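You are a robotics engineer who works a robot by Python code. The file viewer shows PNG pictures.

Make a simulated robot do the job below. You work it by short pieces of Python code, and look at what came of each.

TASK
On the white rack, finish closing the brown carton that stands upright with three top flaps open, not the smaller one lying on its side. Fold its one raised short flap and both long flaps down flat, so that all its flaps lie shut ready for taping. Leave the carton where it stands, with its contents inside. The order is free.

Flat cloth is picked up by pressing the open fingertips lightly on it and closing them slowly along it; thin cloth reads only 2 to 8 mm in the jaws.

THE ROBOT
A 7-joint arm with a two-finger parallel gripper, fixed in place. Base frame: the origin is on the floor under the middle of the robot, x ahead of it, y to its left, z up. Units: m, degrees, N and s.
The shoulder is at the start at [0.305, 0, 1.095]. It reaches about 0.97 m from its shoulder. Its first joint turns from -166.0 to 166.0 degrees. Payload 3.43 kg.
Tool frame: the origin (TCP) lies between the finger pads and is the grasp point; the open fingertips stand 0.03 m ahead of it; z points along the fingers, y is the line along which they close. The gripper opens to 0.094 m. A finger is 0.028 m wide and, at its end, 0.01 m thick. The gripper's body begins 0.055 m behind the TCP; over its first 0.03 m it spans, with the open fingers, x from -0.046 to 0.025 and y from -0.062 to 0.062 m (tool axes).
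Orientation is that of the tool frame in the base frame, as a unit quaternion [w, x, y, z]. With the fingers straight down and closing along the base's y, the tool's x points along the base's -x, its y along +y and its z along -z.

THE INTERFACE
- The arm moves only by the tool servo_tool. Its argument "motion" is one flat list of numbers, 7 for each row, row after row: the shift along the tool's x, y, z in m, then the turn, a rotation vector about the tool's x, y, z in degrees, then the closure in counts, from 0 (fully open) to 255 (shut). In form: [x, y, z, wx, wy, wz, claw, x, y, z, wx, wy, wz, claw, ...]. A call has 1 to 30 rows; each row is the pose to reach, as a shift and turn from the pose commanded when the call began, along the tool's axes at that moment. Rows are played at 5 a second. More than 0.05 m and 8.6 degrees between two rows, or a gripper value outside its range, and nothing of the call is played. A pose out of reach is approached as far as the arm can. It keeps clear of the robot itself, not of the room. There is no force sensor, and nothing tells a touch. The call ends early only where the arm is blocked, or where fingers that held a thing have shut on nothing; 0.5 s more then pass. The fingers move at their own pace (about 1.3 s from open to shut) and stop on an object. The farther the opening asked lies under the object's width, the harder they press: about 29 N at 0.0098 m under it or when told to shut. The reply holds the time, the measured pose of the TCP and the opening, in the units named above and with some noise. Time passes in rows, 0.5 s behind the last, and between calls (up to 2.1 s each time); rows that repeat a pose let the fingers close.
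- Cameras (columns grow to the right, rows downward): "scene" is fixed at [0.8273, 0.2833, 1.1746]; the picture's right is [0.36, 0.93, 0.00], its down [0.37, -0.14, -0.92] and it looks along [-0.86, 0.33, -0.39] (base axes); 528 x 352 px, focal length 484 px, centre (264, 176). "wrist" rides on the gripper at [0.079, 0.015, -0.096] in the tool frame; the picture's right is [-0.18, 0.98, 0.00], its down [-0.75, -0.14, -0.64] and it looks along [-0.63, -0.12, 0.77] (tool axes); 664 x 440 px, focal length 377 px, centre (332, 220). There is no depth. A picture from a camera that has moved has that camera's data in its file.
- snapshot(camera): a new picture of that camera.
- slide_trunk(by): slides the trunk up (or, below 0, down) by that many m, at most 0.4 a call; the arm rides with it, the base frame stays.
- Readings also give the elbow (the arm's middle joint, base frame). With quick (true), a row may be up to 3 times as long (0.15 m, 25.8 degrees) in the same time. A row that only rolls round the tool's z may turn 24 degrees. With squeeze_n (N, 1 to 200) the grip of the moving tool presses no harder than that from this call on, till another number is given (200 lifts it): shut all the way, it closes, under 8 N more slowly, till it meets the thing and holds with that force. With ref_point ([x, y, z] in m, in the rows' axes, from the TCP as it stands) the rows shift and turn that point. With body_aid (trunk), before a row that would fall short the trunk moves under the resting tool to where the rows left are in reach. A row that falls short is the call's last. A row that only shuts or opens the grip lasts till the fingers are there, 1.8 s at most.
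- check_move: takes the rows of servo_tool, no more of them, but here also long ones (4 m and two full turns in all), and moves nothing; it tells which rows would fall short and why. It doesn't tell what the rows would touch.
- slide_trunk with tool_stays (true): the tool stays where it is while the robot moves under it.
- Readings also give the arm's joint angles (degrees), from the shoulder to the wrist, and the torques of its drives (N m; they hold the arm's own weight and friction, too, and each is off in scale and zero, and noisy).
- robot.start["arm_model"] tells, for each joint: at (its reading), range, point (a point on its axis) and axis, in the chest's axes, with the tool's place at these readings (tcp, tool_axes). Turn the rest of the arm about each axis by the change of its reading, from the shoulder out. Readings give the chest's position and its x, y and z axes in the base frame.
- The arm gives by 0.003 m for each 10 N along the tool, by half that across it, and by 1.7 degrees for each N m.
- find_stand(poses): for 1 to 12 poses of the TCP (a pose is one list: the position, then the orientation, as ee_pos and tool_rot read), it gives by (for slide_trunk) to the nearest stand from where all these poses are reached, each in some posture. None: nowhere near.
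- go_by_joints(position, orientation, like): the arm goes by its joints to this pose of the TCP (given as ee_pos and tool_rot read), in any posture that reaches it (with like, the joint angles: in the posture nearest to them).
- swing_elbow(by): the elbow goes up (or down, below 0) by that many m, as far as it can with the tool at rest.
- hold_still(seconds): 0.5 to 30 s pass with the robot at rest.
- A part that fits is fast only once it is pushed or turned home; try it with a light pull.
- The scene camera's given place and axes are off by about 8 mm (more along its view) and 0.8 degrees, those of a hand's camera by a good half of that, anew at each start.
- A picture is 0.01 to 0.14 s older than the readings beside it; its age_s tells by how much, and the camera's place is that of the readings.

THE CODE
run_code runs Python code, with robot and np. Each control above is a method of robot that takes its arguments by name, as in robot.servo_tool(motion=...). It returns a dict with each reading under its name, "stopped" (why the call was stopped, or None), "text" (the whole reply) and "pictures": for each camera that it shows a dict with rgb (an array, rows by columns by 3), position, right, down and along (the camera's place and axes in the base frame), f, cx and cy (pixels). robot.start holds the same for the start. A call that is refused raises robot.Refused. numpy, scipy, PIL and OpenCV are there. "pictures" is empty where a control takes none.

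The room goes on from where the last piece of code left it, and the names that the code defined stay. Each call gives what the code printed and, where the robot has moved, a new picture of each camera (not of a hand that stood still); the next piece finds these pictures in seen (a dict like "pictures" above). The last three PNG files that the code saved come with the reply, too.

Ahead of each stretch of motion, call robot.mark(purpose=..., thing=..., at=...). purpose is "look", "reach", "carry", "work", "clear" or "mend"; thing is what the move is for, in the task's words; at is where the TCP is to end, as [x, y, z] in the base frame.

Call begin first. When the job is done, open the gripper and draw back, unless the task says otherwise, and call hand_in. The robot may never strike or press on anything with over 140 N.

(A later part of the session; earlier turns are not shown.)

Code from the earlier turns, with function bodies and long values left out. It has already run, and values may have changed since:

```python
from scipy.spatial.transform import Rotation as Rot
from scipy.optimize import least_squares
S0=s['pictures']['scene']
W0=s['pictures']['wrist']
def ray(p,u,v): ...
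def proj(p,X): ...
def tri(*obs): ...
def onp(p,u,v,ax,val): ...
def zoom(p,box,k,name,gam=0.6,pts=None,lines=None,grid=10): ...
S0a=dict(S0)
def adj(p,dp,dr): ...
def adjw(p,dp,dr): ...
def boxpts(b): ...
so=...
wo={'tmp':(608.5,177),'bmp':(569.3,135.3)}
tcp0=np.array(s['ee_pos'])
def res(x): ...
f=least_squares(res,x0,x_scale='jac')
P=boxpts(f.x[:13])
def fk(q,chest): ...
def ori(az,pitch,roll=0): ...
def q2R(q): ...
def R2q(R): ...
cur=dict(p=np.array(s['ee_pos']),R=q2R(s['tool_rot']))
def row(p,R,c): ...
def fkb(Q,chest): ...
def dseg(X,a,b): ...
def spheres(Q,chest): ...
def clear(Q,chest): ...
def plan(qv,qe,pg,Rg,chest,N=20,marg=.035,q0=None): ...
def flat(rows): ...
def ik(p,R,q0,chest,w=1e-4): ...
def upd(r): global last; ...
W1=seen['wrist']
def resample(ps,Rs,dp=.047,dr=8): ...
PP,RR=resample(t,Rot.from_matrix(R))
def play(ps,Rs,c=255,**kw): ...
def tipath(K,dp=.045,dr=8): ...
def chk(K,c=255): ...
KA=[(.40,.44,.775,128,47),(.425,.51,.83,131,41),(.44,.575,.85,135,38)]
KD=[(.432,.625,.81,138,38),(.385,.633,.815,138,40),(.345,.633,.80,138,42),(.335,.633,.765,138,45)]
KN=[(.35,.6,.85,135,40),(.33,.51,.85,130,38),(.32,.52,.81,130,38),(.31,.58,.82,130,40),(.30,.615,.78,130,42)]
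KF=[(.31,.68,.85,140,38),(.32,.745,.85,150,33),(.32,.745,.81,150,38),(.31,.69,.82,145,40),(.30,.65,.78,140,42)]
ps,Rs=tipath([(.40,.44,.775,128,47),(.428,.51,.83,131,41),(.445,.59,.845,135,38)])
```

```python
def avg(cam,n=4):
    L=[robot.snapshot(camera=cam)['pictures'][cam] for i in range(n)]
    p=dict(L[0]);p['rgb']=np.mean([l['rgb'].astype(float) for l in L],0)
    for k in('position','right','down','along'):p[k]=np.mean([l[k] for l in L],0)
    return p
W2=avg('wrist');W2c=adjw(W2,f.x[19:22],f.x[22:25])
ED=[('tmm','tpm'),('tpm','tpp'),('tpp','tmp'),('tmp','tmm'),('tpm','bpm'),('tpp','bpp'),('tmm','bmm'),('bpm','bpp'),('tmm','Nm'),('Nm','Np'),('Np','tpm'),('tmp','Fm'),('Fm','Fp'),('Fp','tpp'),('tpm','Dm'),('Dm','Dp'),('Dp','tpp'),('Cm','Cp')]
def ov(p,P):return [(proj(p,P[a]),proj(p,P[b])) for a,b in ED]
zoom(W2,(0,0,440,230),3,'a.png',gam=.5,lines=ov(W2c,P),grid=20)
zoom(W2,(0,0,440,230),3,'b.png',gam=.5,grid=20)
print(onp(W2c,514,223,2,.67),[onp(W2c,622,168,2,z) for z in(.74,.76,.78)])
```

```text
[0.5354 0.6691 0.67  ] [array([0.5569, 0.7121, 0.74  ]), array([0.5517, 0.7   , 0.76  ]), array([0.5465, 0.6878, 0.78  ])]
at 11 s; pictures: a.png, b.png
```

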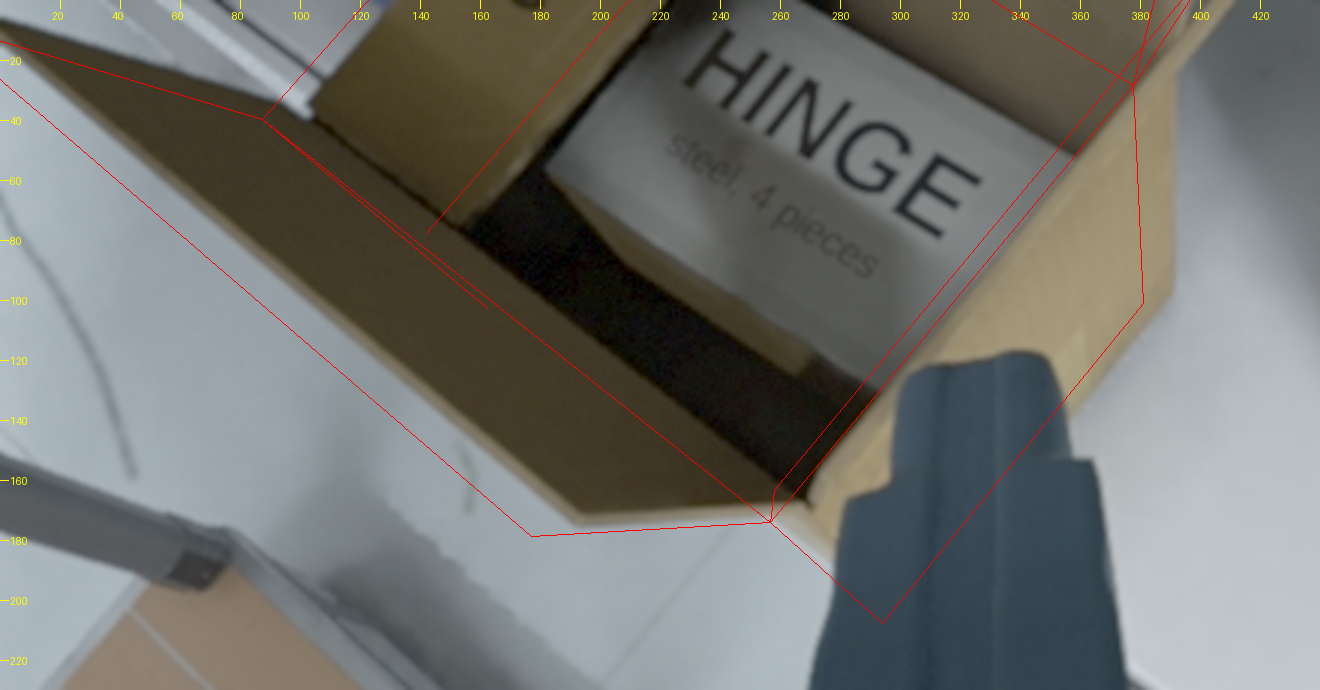

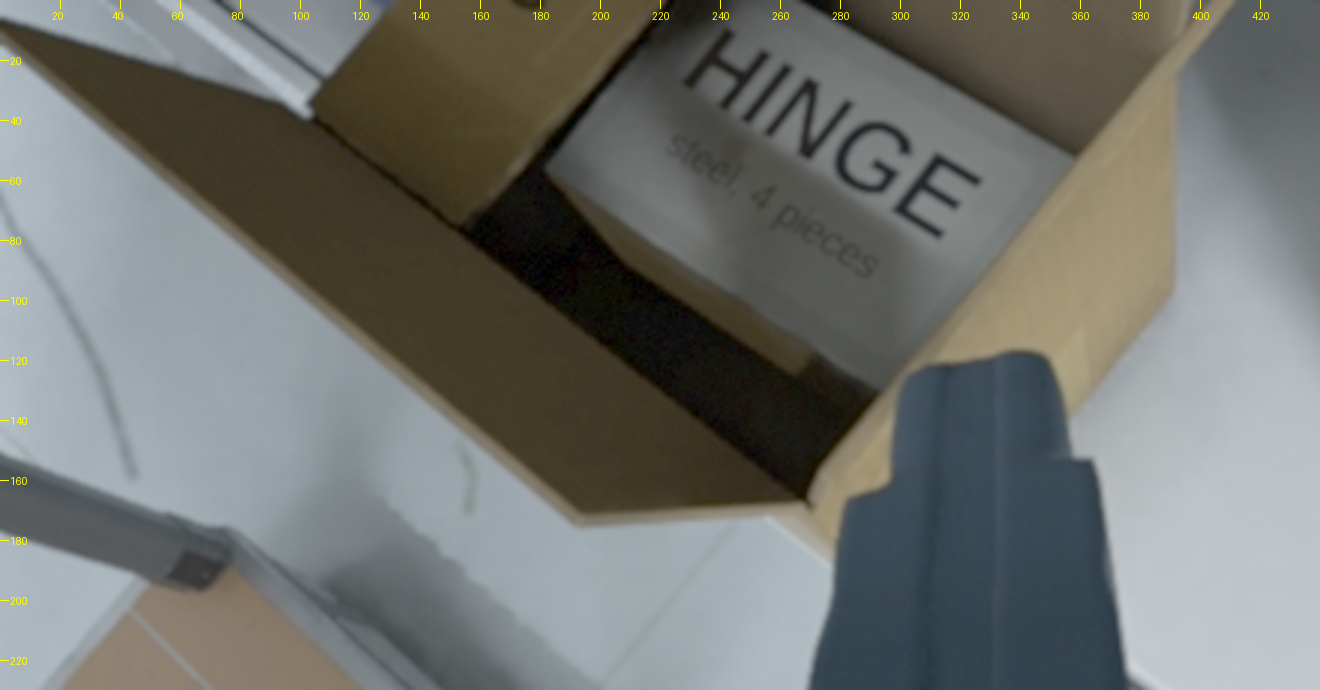

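```python
WO=[(W0,wo),(W1,{'tmp':(566.5,134),'bmp':(537.5,104),'Fm':(616.5,154.5)}),
    (W2,{'Np':(193,173),'tpm':(269,169),'bpp':(391,97),'tpp':(391.5,25),'Cm':(153,76),'tmm':(101,39),'Nm':(-5,6),'Dm':(272,158)})]
Rt2=q2R(last['tool_rot']);pt2=np.array(last['ee_pos'])
def res2(x):
    Sc=adj(S0,x[13:16],x[16:19]);P=boxpts(x[:13]);r=[]
    for k,v in so.items():r+=list((proj(Sc,P[k])-v)/.7)
    for W,o in WO:
        Wc=adjw(W,x[19:22],x[22:25])
        for k,v in o.items():r+=list((proj(Wc,P[k])-v)/(2 if W is W2 else 1.2))
    Wc=adjw(W0,x[19:22],x[22:25])
    r+=list((proj(Sc,x[25:28])-(312.7,221.5))/1)+list((proj(Wc,x[25:28])-(610,43))/3)
    r+=list((proj(Sc,tcp0+[0,.052,-.03])-(193.7,92))/1)+list((proj(Sc,tcp0+[0,-.052,-.03])-(132.5,97))/1)
    r+=list((proj(adjw(W2,x[19:22],x[22:25]),pt2+Rt2.apply([.014,0,.03]))-(325,119))/[2,5])
    r+=list(x[13:16]/.008)+list(x[16:19]/.6)+list(x[19:22]/.004)+list(x[22:25]/.4)
    return np.array(r)
f=least_squares(res2,f.x,x_scale='jac')
print(f.x,f.cost);print(np.sqrt(np.diag(np.linalg.inv(f.jac.T@f.jac))));print(f.fun)
P=boxpts(f.x[:13])
for k in P:print(k,P[k])
CW=lambda W:adjw(W,f.x[19:22],f.x[22:25]);CS=lambda S:adj(S,f.x[13:16],f.x[16:19])
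Sc=CS(S0a)
zoom(W2,(0,0,440,230),3,'a.png',gam=.5,lines=ov(CW(W2),P),grid=20)
print('H letter',tri((Sc,344.5,273),(CW(W2),242,24)))
print('beam',[(onp(CW(W1),636,228,1,y),onp(Sc,333,85,1,y)) for y in(.585,.595)])
```

```text
[  0.3011   0.6365  -0.5507   0.1771   0.1263   0.0968   0.7655   0.067    0.0587 114.4201 113.4361 112.4202   0.926    0.0089   0.0021   0.005
   0.5795   0.1198  -0.2702   0.0005   0.0076  -0.0067  -0.0315  -0.2355  -0.1809   0.0801   0.6896   0.7225] 18.217643598019205
[0.0016 0.0017 0.2482 0.001  0.0011 0.0012 0.0018 0.0008 0.0012 0.6202 0.9809 0.7626 1.4377 0.0024 0.004  0.0034 0.2197 0.2196 0.2581 0.001  0.0016
 0.0017 0.2526 0.2115 0.2328 0.0029 0.0027 0.0029]
[-0.4126  0.4857  0.9089 -0.8945  0.6893  0.6793  0.3733 -1.1011 -1.031   0.2272 -0.6018  0.2023  0.5308 -0.2999 -0.5181  0.424  -0.0739  0.1226
 -1.03    0.7711  0.9241 -1.0184 -0.5815 -0.1648  1.4225  1.1845  0.0123  0.3658 -1.7227  0.9091  1.5446 -0.5164  0.3071 -0.4725  0.384  -0.305
  0.4789  0.3598  0.0672  0.6774 -0.6585  0.6697 -1.0631 -0.1065  0.4941 -0.324  -0.4207 -0.2769 -0.6716 -0.1278  0.4246 -0.3168 -0.0057  0.0041
  0.0086  0.0034 -0.7736 -0.2529  0.1259 -0.6247  0.2908  0.1507  1.1168  0.266   0.6297  0.9658  0.1996 -0.4504  0.1229  1.9012 -1.6821 -0.0787
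 -0.5888 -0.4522]
tmm [0.2119 0.5742 0.7655]
bmm [0.2119 0.5742 0.6687]
tmp [0.2132 0.7005 0.7655]
bmp [0.2132 0.7005 0.6687]
Nm [0.2117 0.5465 0.8265]
Fm [0.2134 0.7272 0.827 ]
Dm [0.4114 0.5753 0.8178]
Cm [0.2707 0.5766 0.7645]
tpm [0.389  0.5725 0.7655]
bpm [0.389  0.5725 0.6687]
tpp [0.3902 0.6988 0.7655]
bpp [0.3902 0.6988 0.6687]
Np [0.3887 0.5448 0.8265]
Fp [0.3905 0.7255 0.827 ]
Dp [0.4126 0.6956 0.8178]
Cp [0.2719 0.697  0.7645]
H letter (array([0.2597, 0.6602, 0.721 ]), [array([1.2, 0.7]), array([-2.7, -0.3])])
beam [(array([0.1017, 0.585 , 1.0553]), array([0.3097, 0.585 , 1.0503])), (array([0.1137, 0.595 , 1.044 ]), array([0.2922, 0.595 , 1.046 ]))]
at 11 s; pictures: a.png
```

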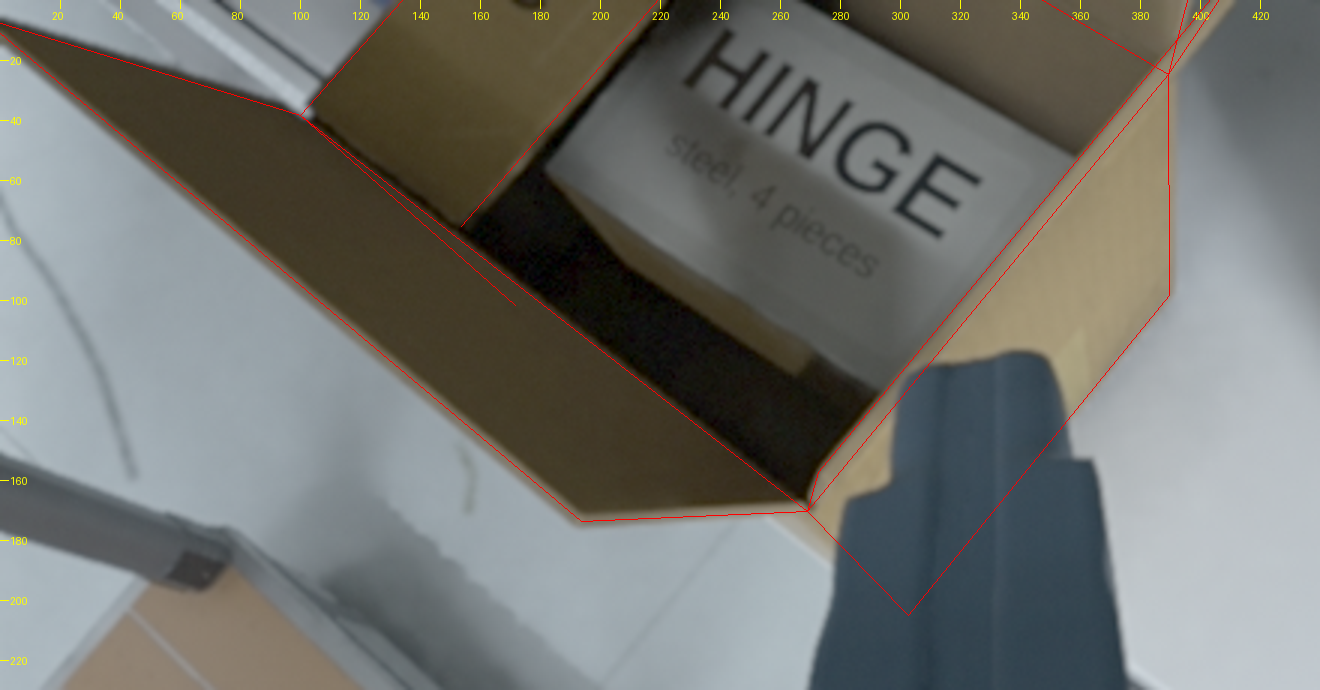

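```python
B=f.x[:13].copy()
def boxcloud(x,y,z,st=.004):
    g=[np.linspace(a,b,max(2,int((b-a)/st)+1)) for a,b in(x,y,z)]
    G=np.stack(np.meshgrid(*g,indexing='ij'),-1);m=np.ones(G.shape[:3],bool);m[1:-1,1:-1,1:-1]=False
    return G[m]
def gripper(gap=0):
    h=gap/2
    fin=np.vstack([boxcloud((-.014,.014),sorted((sg*h,sg*(h+.01))),(.003,.03),.002) for sg in(1,-1)]+[boxcloud((-.014,.014),sorted((sg*h,sg*(h+.016))),(-.06,.005),.003) for sg in(1,-1)])
    body=np.vstack([boxcloud((-.025,.025),(-.054,.054),(-.118,-.056)),boxcloud((-.046,-.025),(-.019,.019),(-.105,-.056)),boxcloud((-.035,.035),(-.035,.035),(-.17,-.118),.007)])
    return fin,body
FIN,BODY=gripper()
def drect(X,a,b,c):
    u=b-a;v=c-a;s_=np.clip((X-a)@u/(u@u),0,1);t_=np.clip((X-a)@v/(v@v),0,1)
    return np.linalg.norm(X-a-s_[:,None]*u-t_[:,None]*v,axis=1).min()
def report(tip,R,b,g=None):
    fin,body=g or(FIN,BODY)
    P=boxpts(b);p=tip-R.apply([0,0,.03]);o={}
    for nm,X in(('f',p+R.apply(fin)),('b',p+R.apply(body))):
        o[nm+'N']=drect(X,P['tmm'],P['tpm'],P['Nm']);o[nm+'F']=drect(X,P['tmp'],P['tpp'],P['Fm']);o[nm+'D']=drect(X,P['tpm'],P['tpp'],P['Dm'])
        o[nm+'W']=min(drect(X,P['tmm'],P['tpm'],P['bmm']),drect(X,P['tpm'],P['tpp'],P['bpm']),drect(X,P['tmp'],P['tpp'],P['bmp']))
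    w=p+R.apply([0,0,-.205])
    return ' '.join(f'{k}={v*1000:.0f}' for k,v in o.items())+f' wrist {w.round(3)}'
def contact(b,flap,ang,rad,along,R,off=0,fin=None):
    # tip-centre position with the fingertip on the flap's outer face, rad from its crease
    P=boxpts(b);Rz=Rot.from_euler('z',b[2],degrees=True)
    h,inw={'D':((P['tpm']+P['tpp'])/2+[-.001,0,-.002],[-1,0,0]),'N':((P['tmm']+P['tpm'])/2,[0,1,0]),'F':((P['tmp']+P['tpp'])/2,[0,-1,0])}[flap]
    inw=Rz.apply(inw);up=np.array([0,0,1.]);a=np.radians(ang);ax=Rz.apply([0,1,0] if flap=='D' else [1,0,0])
    e=inw*np.cos(a)+up*np.sin(a);n=-inw*np.sin(a)+up*np.cos(a)
    fin=FIN if fin is None else fin
    X=R.apply(fin[fin[:,2]>.0299]-[0,0,.03]);d=X@n;w=np.exp(-(d-d.min())/.002);c=(X*w[:,None]).sum(0)/w.sum()
    return h+ax*along+e*(rad-c@e)+n*(.0015+off-d.min())
KD=[]
for ang,az,pi,off in[(112,140,38,.015),(100,140,38,0),(85,140,38,0),(70,140,39,0),(55,140,41,0),(40,140,43,0),(25,140,45,0),(10,140,47,0),(0,140,48,0),(-7,140,49,0)]:
    R=ori(az,pi);tip=contact(B,'D',ang,.042,.003,R,off);b=B.copy();b[11]=ang
    KD.append((*tip,az,pi));print(ang,tip,report(tip,R,b))
chk(KD)
```

```text
112 [0.4328 0.6382 0.7856] fN=69 fF=70 fD=16 fW=42 bN=61 bF=144 bD=48 bW=95 wrist [0.575 0.519 0.93 ]
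100 [0.4107 0.6385 0.795 ] fN=57 fF=63 fD=4 fW=28 bN=45 bF=130 bD=45 bW=86 wrist [0.553 0.519 0.94 ]
85 [0.3992 0.6386 0.7978] fN=52 fF=61 fD=4 fW=23 bN=37 bF=123 bD=49 bW=82 wrist [0.541 0.52  0.943]
70 [0.3863 0.6387 0.7996] fN=49 fF=61 fD=4 fW=23 bN=26 bF=115 bD=53 bW=79 wrist [0.526 0.521 0.948]
55 [0.3714 0.6388 0.8003] fN=46 fF=61 fD=3 fW=25 bN=15 bF=105 bD=57 bW=72 wrist [0.507 0.525 0.955]
40 [0.3596 0.639  0.7992] fN=44 fF=60 fD=3 fW=29 bN=13 bF=97 bD=63 bW=67 wrist [0.491 0.528 0.96 ]
25 [0.3498 0.639  0.7926] fN=41 fF=57 fD=4 fW=31 bN=9 bF=89 bD=59 bW=59 wrist [0.477 0.532 0.959]
10 [0.3428 0.6391 0.7824] fN=38 fF=53 fD=4 fW=30 bN=4 bF=81 bD=50 bW=50 wrist [0.466 0.536 0.954]
0 [0.3398 0.6391 0.7744] fN=36 fF=49 fD=4 fW=26 bN=1 bF=77 bD=43 bW=43 wrist [0.46  0.538 0.949]
-7 [0.3386 0.6392 0.7698] fN=35 fF=48 fD=4 fW=24 bN=0 bF=74 bD=40 bW=40 wrist [0.457 0.54  0.947]
every row is in reach
at 11 s; pictures: scene, wrist
```

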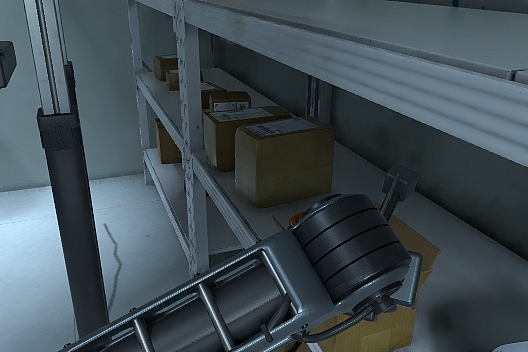

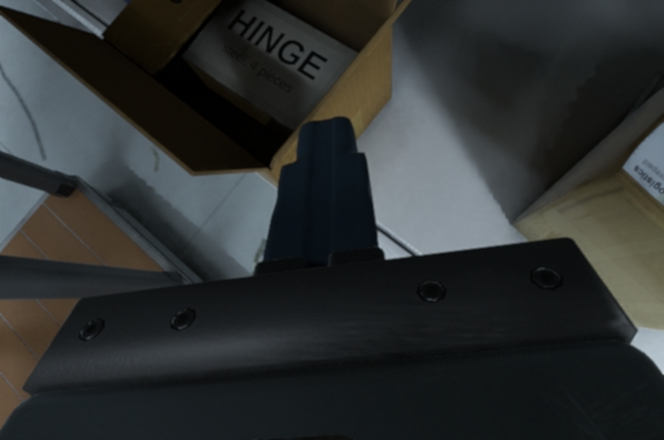

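```python
print('parcel corner',tri((Sc,494,351),(CW(W2),622,168)))
def dparcel(tip,R):
    X=tip+R.apply(np.vstack([FIN,BODY])-[0,0,.03]);return np.linalg.norm(X-np.clip(X,[.53,.665,.67],[.75,.85,.81]),axis=1).min()
KD=[]
for ang,az,pi,off,al in[(112,140,38,.015,-.002),(100,142,38,0,.004),(85,143,38,0,.007),(70,145,39,0,.01),(55,147,41,0,.012),(40,149,43,0,.013),(25,151,45,0,.014),(10,152,47,0,.014),(0,153,48,0,.014),(-7,153,49,0,.014)]:
    R=ori(az,pi);tip=contact(B,'D',ang,.044 if ang>50 else .042,al,R,off);b=B.copy();b[11]=ang
    KD.append((*tip,az,pi));print(ang,tip,report(tip,R,b),round(dparcel(tip,R),3))
chk(KD)
```

```text
parcel corner (array([0.5462, 0.6718, 0.8016]), [array([ 0.4, -0.2]), array([-1.1,  0.6])])
112 [0.4335 0.6332 0.7875] fN=66 fF=75 fD=16 fW=44 bN=61 bF=148 bD=52 bW=98 wrist [0.575 0.514 0.932] 0.044
100 [0.4109 0.6395 0.7969] fN=59 fF=63 fD=4 fW=30 bN=49 bF=129 bD=47 bW=88 wrist [0.557 0.525 0.942] 0.045
85 [0.3989 0.6426 0.7997] fN=57 fF=58 fD=4 fW=25 bN=42 bF=118 bD=51 bW=84 wrist [0.547 0.531 0.944] 0.049
70 [0.3857 0.6457 0.801 ] fN=58 fF=55 fD=5 fW=25 bN=35 bF=105 bD=56 bW=80 wrist [0.535 0.541 0.949] 0.057
55 [0.3701 0.6478 0.8009] fN=58 fF=53 fD=3 fW=26 bN=27 bF=91 bD=60 bW=76 wrist [0.519 0.551 0.955] 0.069
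40 [0.3585 0.649  0.7984] fN=59 fF=51 fD=4 fW=29 bN=23 bF=80 bD=65 bW=71 wrist [0.506 0.56  0.959] 0.078
25 [0.3482 0.6501 0.7922] fN=59 fF=47 fD=4 fW=32 bN=22 bF=69 bD=63 bW=63 wrist [0.493 0.569 0.958] 0.084
10 [0.3413 0.6501 0.7822] fN=56 fF=43 fD=4 fW=30 bN=20 bF=60 bD=54 bW=54 wrist [0.483 0.575 0.954] 0.087
0 [0.3388 0.6501 0.7744] fN=54 fF=40 fD=4 fW=27 bN=19 bF=53 bD=48 bW=48 wrist [0.479 0.579 0.949] 0.086
-7 [0.338  0.6502 0.7697] fN=52 fF=38 fD=5 fW=25 bN=17 bF=51 bD=44 bW=44 wrist [0.475 0.58  0.947] 0.086
every row is in reach
at 11 s; pictures: scene, wrist
```

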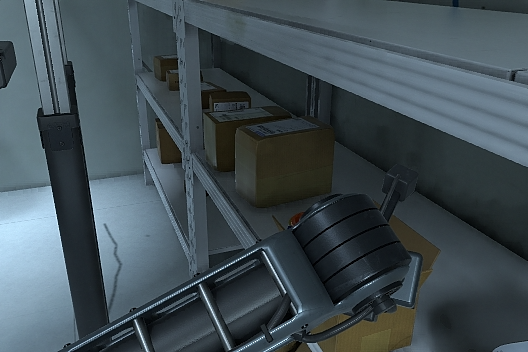

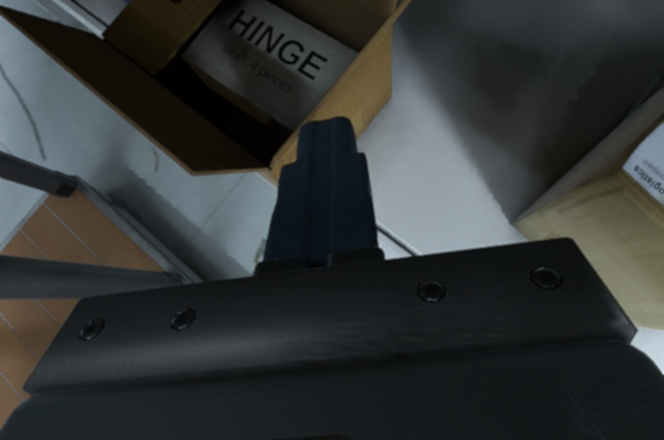

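```python
def go(K,purpose,thing,dp=.045,dr=8,c=255):
    ps,Rs=tipath(K,dp,dr);robot.mark(purpose=purpose,thing=thing,at=[float(v) for v in ps[-1]]);return play(ps,Rs,c)
r=go([(.442,.618,.81,138,38),KD[0]],'reach','raised short flap of the carton',dp=.025)
r=go(KD[1:4],'work','raised short flap of the carton',dp=.011)
W3=avg('wrist');b=B.copy();b[11]=70
zoom(W3,(0,0,664,300),2,'a.png',gam=.5,lines=ov(CW(W3),boxpts(b)),grid=20)
```

```text
clock: 12.3
ee_pos: [0.4511, 0.6174, 0.8074]
tool_rot: [-0.412, 0.307, 0.845, 0.148]
finger_gap: 0.0
joint angles: [-29.4, 38.6, -55.3, 79.6, 74.4, -71.7, 122.6]
joint torques: [2.25, 30.57, 7.7, 11.37, 0.74, 0.7, 0.08]
elbow: [0.5242, 0.1586, 0.8948]
joints allow a turn about the tool's z of: [50.0, -290.0]
trunk travel left (down, up): [-0.31, 0.18]
chest position: [0.3066, 0.0021, 1.1938]
chest axes: [[1.0, 0.0001, -0.0014], [-0.0001, 1.0, -0.001], [0.0014, 0.001, 1.0]]
err [-0.0005 -0.0006  0.0015] 0.23110142355782518 None
clock: 13.7
ee_pos: [0.4043, 0.6307, 0.8203]
tool_rot: [-0.411, 0.271, 0.861, 0.128]
finger_gap: 0.0
joint angles: [-33.6, 41.0, -57.0, 79.6, 75.6, -71.7, 124.0]
joint torques: [2.14, 31.15, 8.55, 10.19, 0.88, 0.72, -0.03]
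elbow: [0.5203, 0.1828, 0.9046]
joints allow a turn about the tool's z of: [50.0, -290.0]
trunk travel left (down, up): [-0.31, 0.18]
chest position: [0.3071, 0.0022, 1.1937]
chest axes: [[1.0, -0.0001, -0.0013], [0.0001, 1.0, -0.0011], [0.0013, 0.0011, 1.0]]
err [-0.0004 -0.0016  0.0005] 0.18117883167755147 None
at 14 s; pictures: scene, wrist, a.png
```

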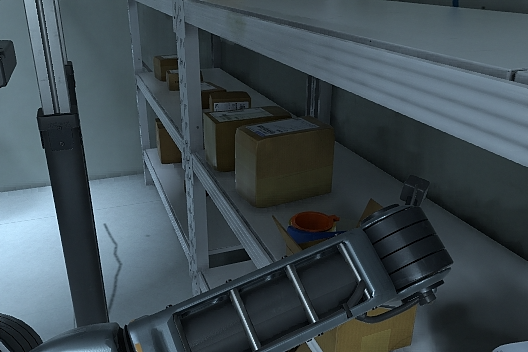

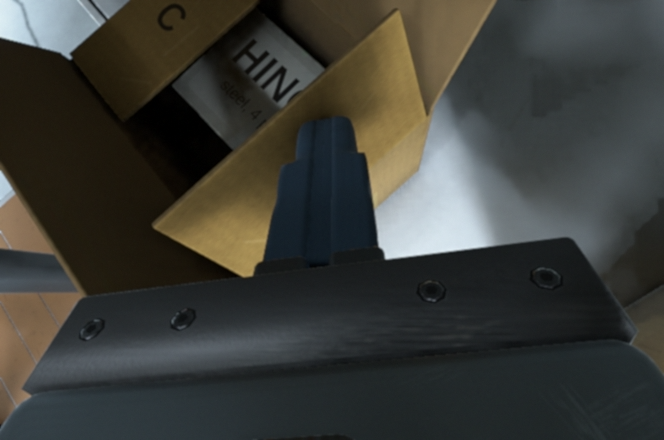

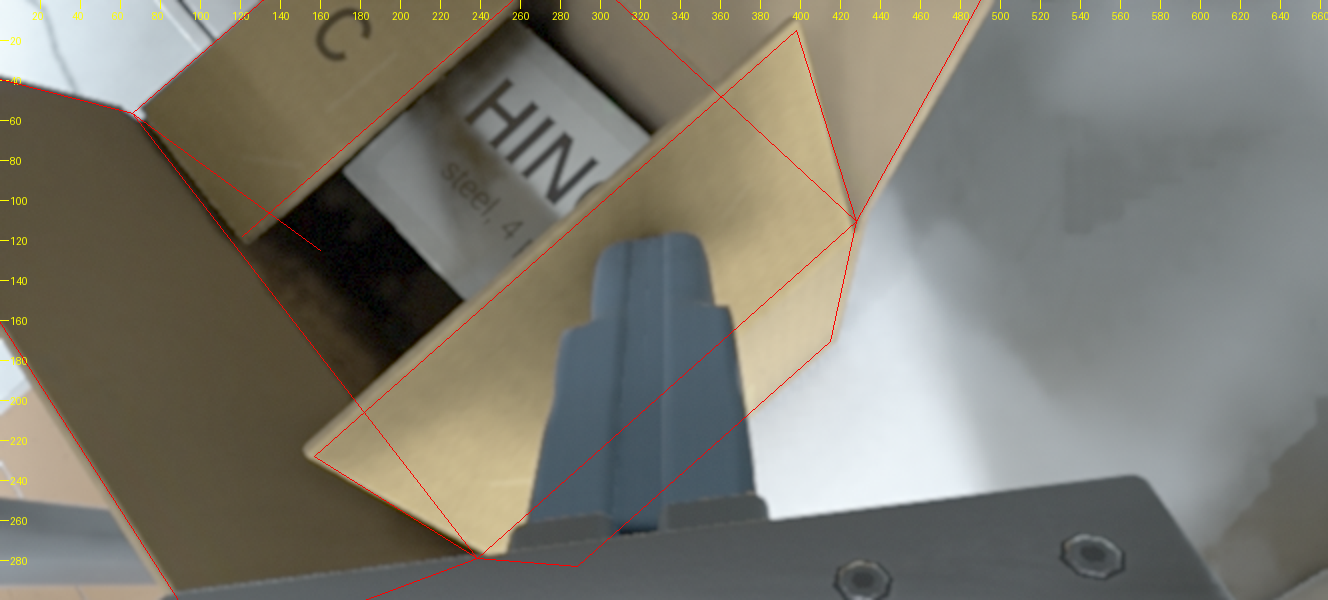

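```python
r=go(KD[4:],'work','raised short flap of the carton',dp=.011)
W4=avg('wrist');b=B.copy();b[11]=-7
zoom(W4,(0,0,664,300),2,'a.png',gam=.5,lines=ov(CW(W4),boxpts(b)),grid=20)
```

```text
clock: 15.3
ee_pos: [0.3555, 0.6417, 0.7927]
tool_rot: [-0.339, 0.218, 0.911, 0.082]
finger_gap: 0.0
joint angles: [-41.0, 45.1, -60.5, 75.0, 71.7, -74.4, 124.3]
joint torques: [2.34, 34.12, 8.81, 10.65, 0.73, 0.42, 0.01]
elbow: [0.5078, 0.2213, 0.9278]
joints allow a turn about the tool's z of: [50.0, -290.0]
trunk travel left (down, up): [-0.31, 0.18]
chest position: [0.3071, 0.0024, 1.1937]
chest axes: [[1.0, -0.0001, -0.0013], [0.0001, 1.0, -0.0012], [0.0013, 0.0012, 1.0]]
err [-0.      0.0005  0.0004] 0.18759754255932937 None
at 15 s; pictures: scene, wrist, a.png
```

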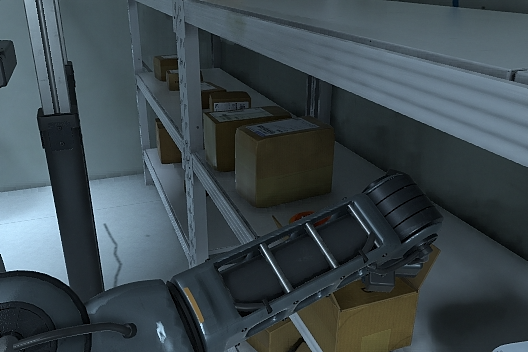

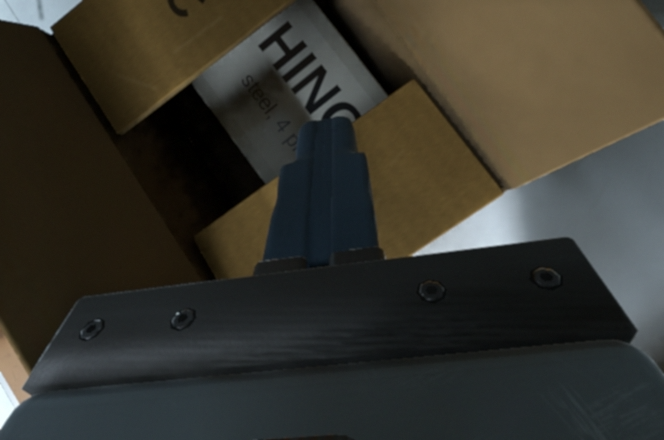

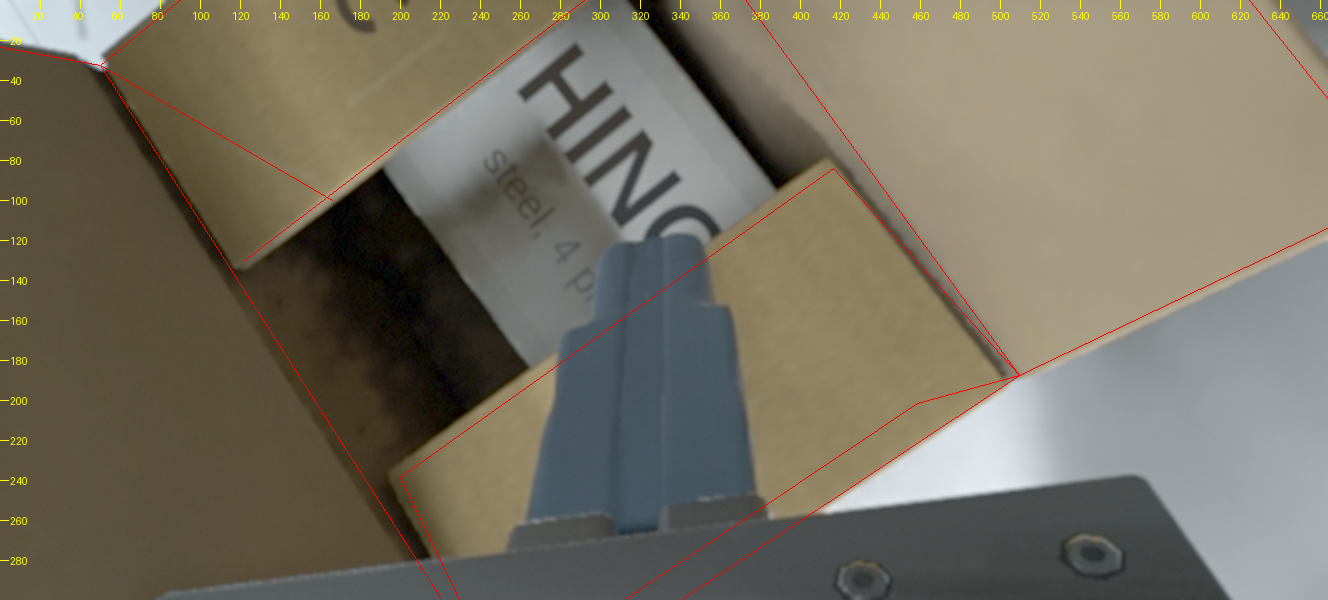

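```python
r=go([(.340,.655,.812,153,44)],'clear','raised short flap of the carton',dp=.022)
W5=avg('wrist');b=B.copy();b[11]=0
zoom(W5,(0,0,664,300),2,'a.png',gam=.5,lines=ov(CW(W5),boxpts(b)),grid=20)
S5=avg('scene');zoom(S5,(255,185,455,352),6,'b.png',lines=ov(Sc,boxpts(b)))
```

```text
clock: 16.2
ee_pos: [0.3582, 0.6452, 0.8331]
tool_rot: [-0.379, 0.217, 0.895, 0.091]
finger_gap: 0.0
joint angles: [-40.1, 46.4, -58.7, 77.2, 76.3, -75.0, 124.8]
joint torques: [1.68, 33.95, 9.87, 10.21, 0.88, 0.55, -0.02]
elbow: [0.5166, 0.2251, 0.9315]
joints allow a turn about the tool's z of: [50.0, -290.0]
trunk travel left (down, up): [-0.31, 0.18]
chest position: [0.3053, 0.0017, 1.193]
chest axes: [[1.0, 0.0001, -0.0013], [-0.0001, 1.0, -0.0012], [0.0013, 0.0012, 1.0]]
err [-0.001  -0.      0.0003] 0.2659777532490379 None
at 16 s; pictures: scene, wrist, a.png, b.png
```

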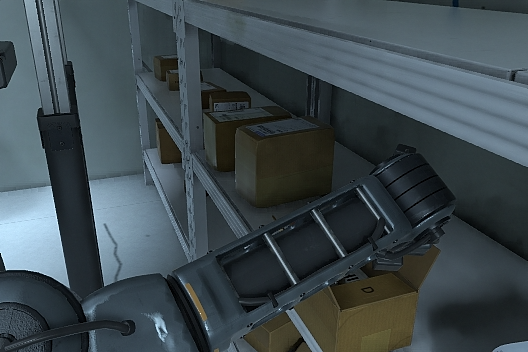

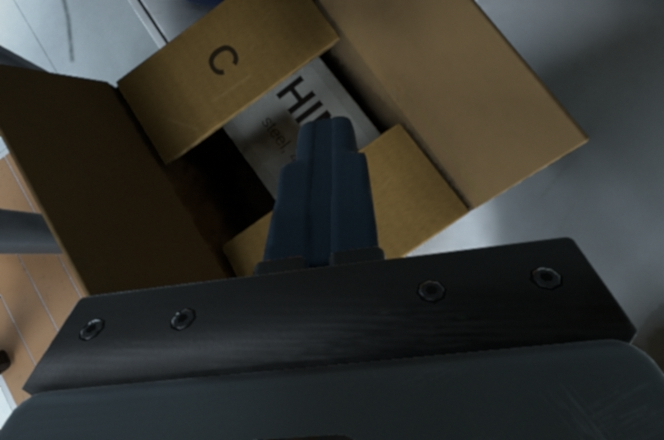

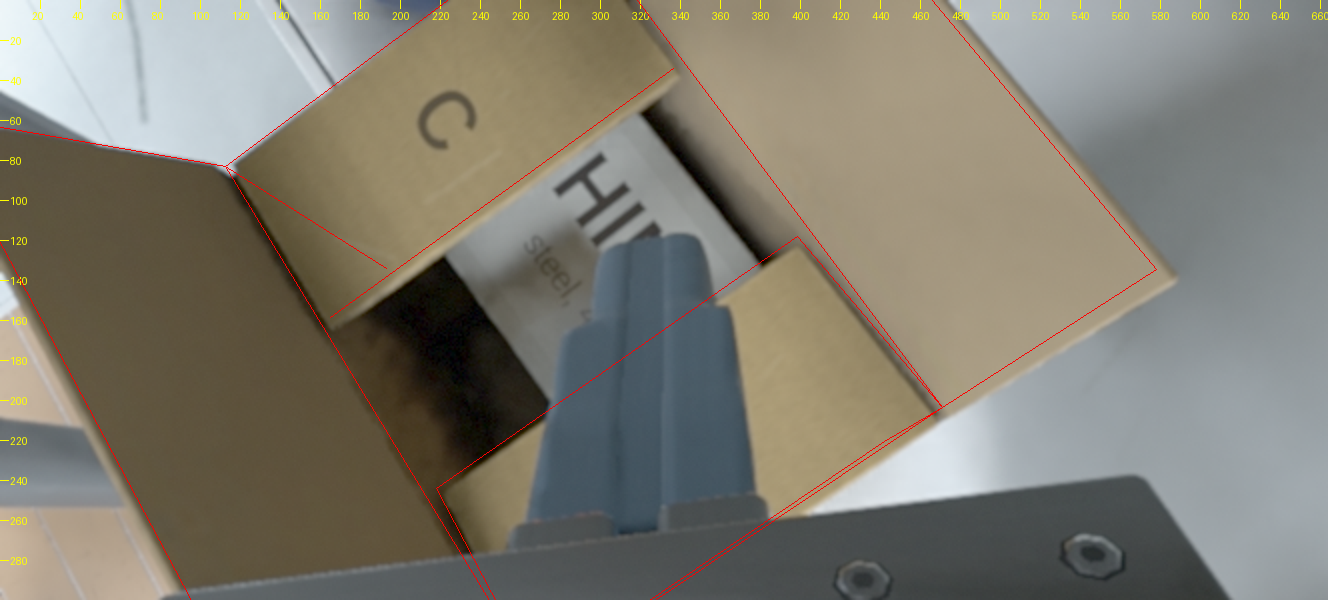

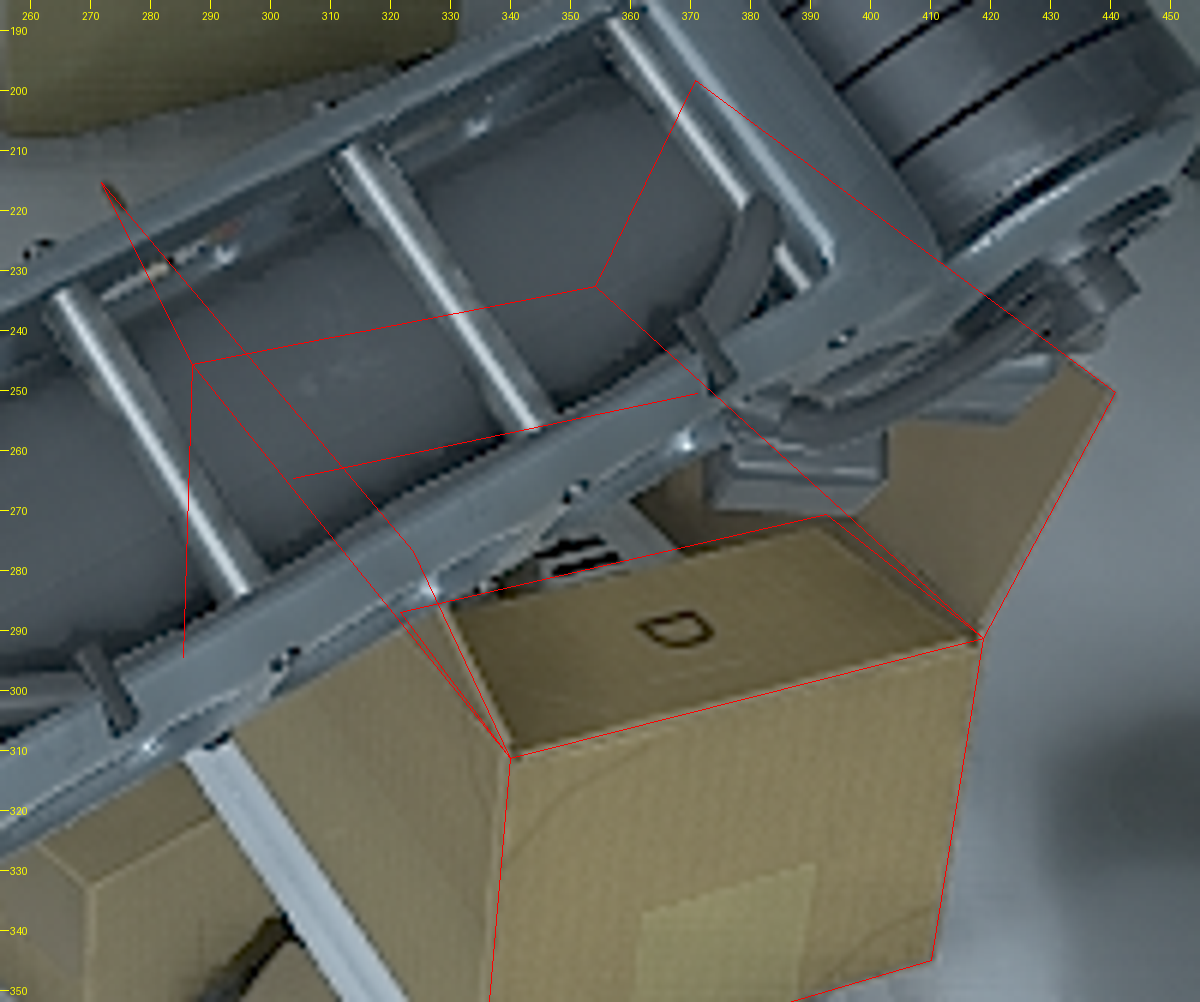

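```python
print('Dtip',tri((Sc,391.3,272),(CW(W5),399,124)))
print('Ctip',tri((Sc,371.7,250.7),(CW(W5),339,38)))
print('Ftip',tri((Sc,441,250.3),(CW(W5),587,140)))
print('tpp',tri((Sc,418.3,292),(CW(W5),470,209),(CW(W4),505,190),(CW(W3),429,116)))
def frame(b,flap,ang):
    P=boxpts(b);Rz=Rot.from_euler('z',b[2],degrees=True)
    h,inw={'N':((P['tmm']+P['tpm'])/2,[0,1,0]),'F':((P['tmp']+P['tpp'])/2,[0,-1,0])}[flap]
    inw=Rz.apply(inw);up=np.array([0,0,1.]);a=np.radians(ang)
    return h,Rz.apply([1,0,0]),inw*np.cos(a)+up*np.sin(a),-inw*np.sin(a)+up*np.cos(a)
def contact2(b,flap,ang,rad,along,R,off=0):
    # tip centre at rad along the flap; the hand just touches the flap's outer side
    h,ax,e,n=frame(b,flap,ang)
    X=R.apply(np.vstack([FIN,BODY])-[0,0,.03])+ax*along+e*rad
    m=(X@e<=b[7])&(np.abs(X@ax)<=b[3]/2);i=np.argmin(np.where(m,X@n,9))
    return h+ax*along+e*rad+n*(.0015+off-(X@n)[i]),np.vstack([FIN,BODY])[i],(X[i]@e,X[i]@ax)
B[11]=-2
KF=[]
for ang,az,pi,off,rad in[(114,155,36,.012,.044),(100,155,38,0,.046),(85,155,39,0,.047),(70,154,39,0,.048),(55,153,40,0,.05),(40,152,41,0,.05),(25,151,44,0,.048),(12,150,47,0,.046),(0,150,49,0,.045),(-4,150,49,0,.045)]:
    R=ori(az,pi);tip,c,ce=contact2(B,'F',ang,rad,.015,R,off);b=B.copy();b[10]=ang
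    KF.append((*tip,az,pi));print(ang,tip,c,np.round(ce,3),report(tip,R,b),round(dparcel(tip,R),3))
```

```text
Dtip (array([0.3334, 0.6939, 0.7629]), [array([0.7, 0.1]), array([-1.9, -0. ])])
Ctip (array([0.2751, 0.696 , 0.7662]), [array([0.3, 0.1]), array([-0.7, -0.1])])
Ftip (array([0.3931, 0.7242, 0.8295]), [array([ 0.7, -0.2]), array([-3.2,  0.8])])
tpp (array([0.3914, 0.6971, 0.7651]), [array([0.1, 0.3]), array([-0.4, -1.5]), array([2.5, 2.7]), array([-1.9, -1. ])])
114 [0.318  0.8313 0.755 ] [-0.0083 -0.054  -0.0932] [0.066 0.088] fN=212 fF=63 fD=89 fW=89 bN=165 bF=11 bD=52 bW=51 wrist [0.49  0.751 0.893] 0.047
100 [0.3176 0.7975 0.795 ] [-0.025  -0.054  -0.0601] [0.067 0.071] fN=192 fF=40 fD=79 fW=79 bN=153 bF=1 bD=62 bW=62 wrist [0.485 0.719 0.94 ] 0.084
85 [0.317  0.7275 0.8151] [-0.014  -0.016  -0.0136] [0.066 0.047] fN=137 fF=1 fD=46 fW=42 bN=98 bF=12 bD=68 bW=68 wrist [0.482 0.65  0.963] 0.1
70 [0.3168 0.707  0.8193] [-0.014  -0.016  -0.0012] [0.066 0.038] fN=119 fF=1 fD=47 fW=43 bN=81 bF=19 bD=72 bW=72 wrist [0.481 0.627 0.967] 0.103
55 [0.3166 0.6858 0.8169] [-0.014 -0.01   0.03 ] [0.049 0.019] fN=99 fF=1 fD=45 fW=42 bN=61 bF=25 bD=72 bW=72 wrist [0.477 0.604 0.968] 0.107
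40 [0.3164 0.6728 0.8115] [-0.014 -0.01   0.03 ] [0.053 0.019] fN=84 fF=1 fD=40 fW=42 bN=48 bF=31 bD=68 bW=68 wrist [0.473 0.59  0.966] 0.109
25 [0.3163 0.6629 0.8006] [-0.014 -0.01   0.03 ] [0.056 0.019] fN=73 fF=1 fD=29 fW=41 bN=36 bF=38 bD=62 bW=62 wrist [0.464 0.581 0.964] 0.11
12 [0.3163 0.6574 0.7885] [-0.014 -0.01   0.03 ] [0.057 0.019] fN=65 fF=1 fD=18 fW=40 bN=28 bF=44 bD=54 bW=54 wrist [0.455 0.577 0.96 ] 0.11
0 [0.3163 0.6545 0.7762] [-0.014  0.     0.03 ] [0.05  0.024] fN=58 fF=1 fD=6 fW=37 bN=22 bF=48 bD=45 bW=45 wrist [0.45  0.577 0.954] 0.108
-4 [0.3163 0.6539 0.7733] [-0.014  0.01   0.03 ] [0.042 0.029] fN=56 fF=1 fD=4 fW=36 bN=20 bF=50 bD=42 bW=42 wrist [0.45  0.577 0.951] 0.107
at 16 s; pictures: none, as the robot has not moved
```

```python
B[7]=.068
def hook(b,flap,ang,along,R,zc=.009):
    h,ax,e,n=frame(b,flap,ang)
    return h+ax*along+e*b[7]+n*.0015-R.apply([-.014,-.01,zc-.03])
KF=[];AF=[]
for ang,az,pi in[(113,158,35),(100,158,35),(87,158,35),(74,157,35),(62,156,36)]:
    R=ori(az,pi);KF.append((*hook(B,'F',ang,.03,R),az,pi));AF.append(ang)
for ang,az,pi,rad in[(50,154,38,.051),(37,153,41,.049),(24,152,44,.047),(12,151,47,.046),(3,150,49,.046),(-2,150,49,.046)]:
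    R=ori(az,pi);KF.append((*contact2(B,'F',ang,rad,.003 if ang>30 else -.002,R)[0],az,pi));AF.append(ang)
k0=np.array(KF[0][:3])
KR=[(.332,.675,.846,156,28),(.322,.715,.853,158,26),(.315,.755,.848,158,27),(k0[0],k0[1]+.018,k0[2]+.002,158,34)]
for k,ang in zip(KR+KF,[113]*4+AF):
    b=B.copy();b[10]=ang;tip=np.array(k[:3]);R=ori(*k[3:]);print(ang,tip,report(tip,R,b),round(dparcel(tip,R),3))
ps,Rs=tipath(KR,.03)
for i in range(len(ps)):print(report(ps[i]+Rs[i].apply([0,0,.03]),Rs[i],B))
chk(KR+KF)
q=np.array(last['joint angles']);J,t,R=fkb(q,np.array(last['chest position']));print(J[0],t)
w=J[0,5];zoom(S5,(300,120,480,300),5,'a.png',pts=[proj(Sc,w+[0,0,z]) for z in(-.06,-.04,0,.04,.06,.08)])
```

```text
113 [0.332 0.675 0.846] fN=95 fF=43 fD=72 fW=70 bN=59 bF=68 bD=84 bW=84 wrist [0.522 0.591 0.956] 0.09
113 [0.322 0.715 0.853] fN=134 fF=13 fD=79 fW=75 bN=95 bF=46 bD=85 bW=85 wrist [0.518 0.636 0.956] 0.093
113 [0.315 0.755 0.848] fN=169 fF=18 fD=86 fW=83 bN=129 bF=24 bD=81 bW=81 wrist [0.509 0.677 0.955] 0.096
113 [0.3123 0.7641 0.8289] fN=175 fF=13 fD=76 fW=74 bN=136 bF=15 bD=74 bW=74 wrist [0.493 0.691 0.96 ] 0.1
113 [0.3123 0.7461 0.8269] fN=159 fF=1 fD=64 fW=61 bN=120 bF=20 bD=73 bW=73 wrist [0.491 0.674 0.962] 0.101
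100 [0.3122 0.7314 0.8316] fN=147 fF=1 fD=63 fW=58 bN=108 bF=20 bD=78 bW=78 wrist [0.491 0.659 0.966] 0.104
87 [0.312  0.7161 0.8329] fN=134 fF=1 fD=62 fW=56 bN=95 bF=20 bD=79 bW=79 wrist [0.491 0.644 0.968] 0.105
74 [0.3122 0.7012 0.8307] fN=118 fF=2 fD=59 fW=54 bN=80 bF=20 bD=77 bW=77 wrist [0.489 0.626 0.966] 0.104
62 [0.3124 0.6882 0.8252] fN=104 fF=2 fD=53 fW=49 bN=66 bF=22 bD=73 bW=73 wrist [0.486 0.611 0.963] 0.104
50 [0.3045 0.6809 0.8164] fN=93 fF=1 fD=46 fW=42 bN=56 bF=17 bD=68 bW=68 wrist [0.471 0.6   0.961] 0.111
37 [0.3044 0.6712 0.8092] fN=83 fF=1 fD=40 fW=41 bN=46 bF=25 bD=65 bW=65 wrist [0.462 0.591 0.963] 0.116
24 [0.2993 0.6633 0.7994] fN=73 fF=1 fD=34 fW=40 bN=36 bF=33 bD=61 bW=61 wrist [0.449 0.584 0.963] 0.122
12 [0.2993 0.6576 0.7885] fN=65 fF=1 fD=25 fW=40 bN=28 bF=40 bD=54 bW=54 wrist [0.439 0.58  0.96 ] 0.123
3 [0.2993 0.6544 0.7793] fN=59 fF=2 fD=20 fW=39 bN=23 bF=45 bD=49 bW=49 wrist [0.433 0.577 0.957] 0.124
-2 [0.2992 0.6534 0.7747] fN=56 fF=1 fD=17 fW=37 bN=20 bF=47 bD=44 bW=44 wrist [0.433 0.576 0.952] 0.122
fN=83 fF=47 fD=54 fW=59 bN=47 bF=72 bD=81 bW=81 wrist [0.507 0.583 0.968]
fN=94 fF=44 fD=69 fW=69 bN=57 bF=69 bD=83 bW=83 wrist [0.52  0.589 0.958]
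fN=117 fF=24 fD=76 fW=72 bN=79 bF=55 bD=84 bW=84 wrist [0.519 0.617 0.956]
fN=143 fF=11 fD=79 fW=75 bN=104 bF=39 bD=84 bW=84 wrist [0.516 0.646 0.956]
fN=167 fF=17 fD=85 fW=82 bN=127 bF=25 bD=81 bW=81 wrist [0.51  0.674 0.955]
fN=175 fF=12 fD=76 fW=74 bN=136 bF=15 bD=74 bW=74 wrist [0.493 0.691 0.96 ]
would fall short: row 3, 4, 5, 6 (row 3: the arm would meet the robot's body; short by 0.034 m and 1.0 degrees; another posture of the arm reaches the last pose; with body_aid the robot looks for a place from which the rows are in reach)
[[0.3047 0.0007 1.294 ]
 [0.3047 0.0008 1.194 ]
 [0.3717 0.0572 1.1108]
 [0.5171 0.2233 0.9312]
 [0.5239 0.3438 0.9262]
 [0.4883 0.5784 0.9784]
 [0.4437 0.6012 0.9295]] [[0.3577 0.6453 0.8352]]
at 16 s; pictures: scene, wrist, a.png
```

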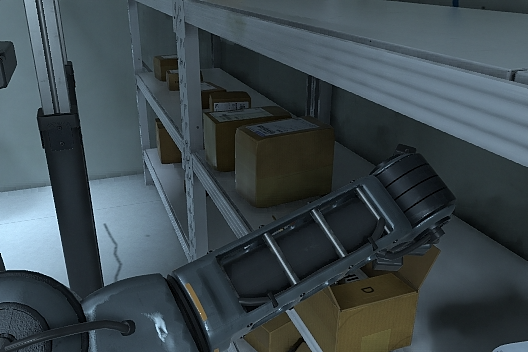

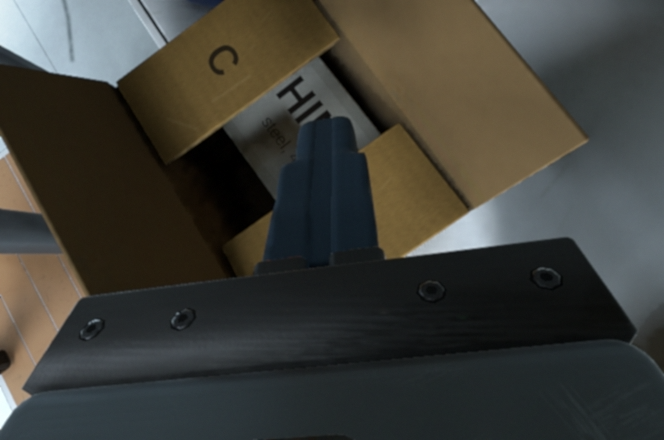

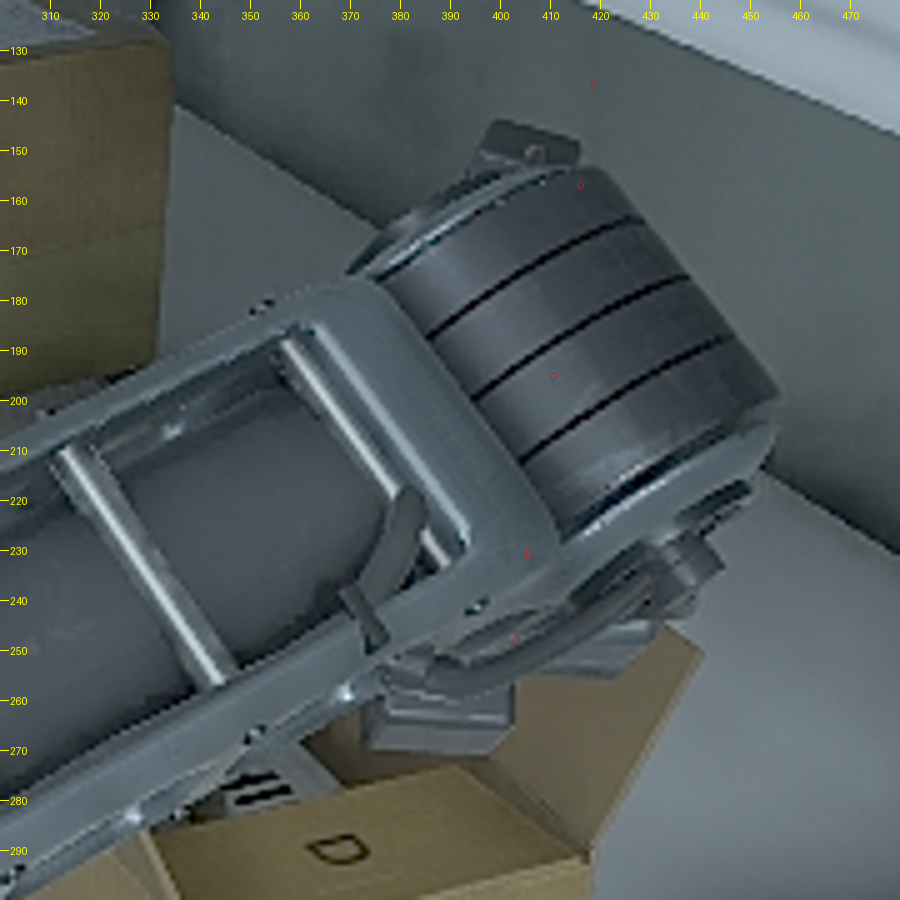

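```python
def farplan(A):
    KF=[];AF=[]
    for ang,az,pi in[(113,A,38),(100,A,38),(87,A,38),(74,A,38),(62,A,38)]:
        R=ori(az,pi);KF.append((*hook(B,'F',ang,.02,R),az,pi));AF.append(ang)
    for i,(ang,pi,rad) in enumerate([(50,39,.051),(37,42,.049),(24,45,.047),(12,48,.046),(3,50,.046),(-2,51,.046)]):
        az=A+(148-A)*min(1,(i+1)/4)
        R=ori(az,pi);KF.append((*contact2(B,'F',ang,rad,0,R)[0],az,pi));AF.append(ang)
    k0=np.array(KF[0][:3])
    KR=[(.33,.675,.846,(153+A)/2,33),(.316,.715,.854,A,30),(.307,.755,.848,A,32),(k0[0],k0[1]+.016,k0[2]+.002,A,37)]
    return KR,KF,AF
for A in(152,148,144,140):
    KR,KF,AF=farplan(A);print(A);chk(KR+KF)
```

```text
152
would fall short: row 4 (row 4: the arm would meet the robot's body; short by 0.009 m and 2.0 degrees; another posture of the arm reaches the last pose; with body_aid the robot looks for a place from which the rows are in reach)
148
every row is in reach
144
every row is in reach
140
every row is in reach
at 16 s; pictures: scene, wrist
```

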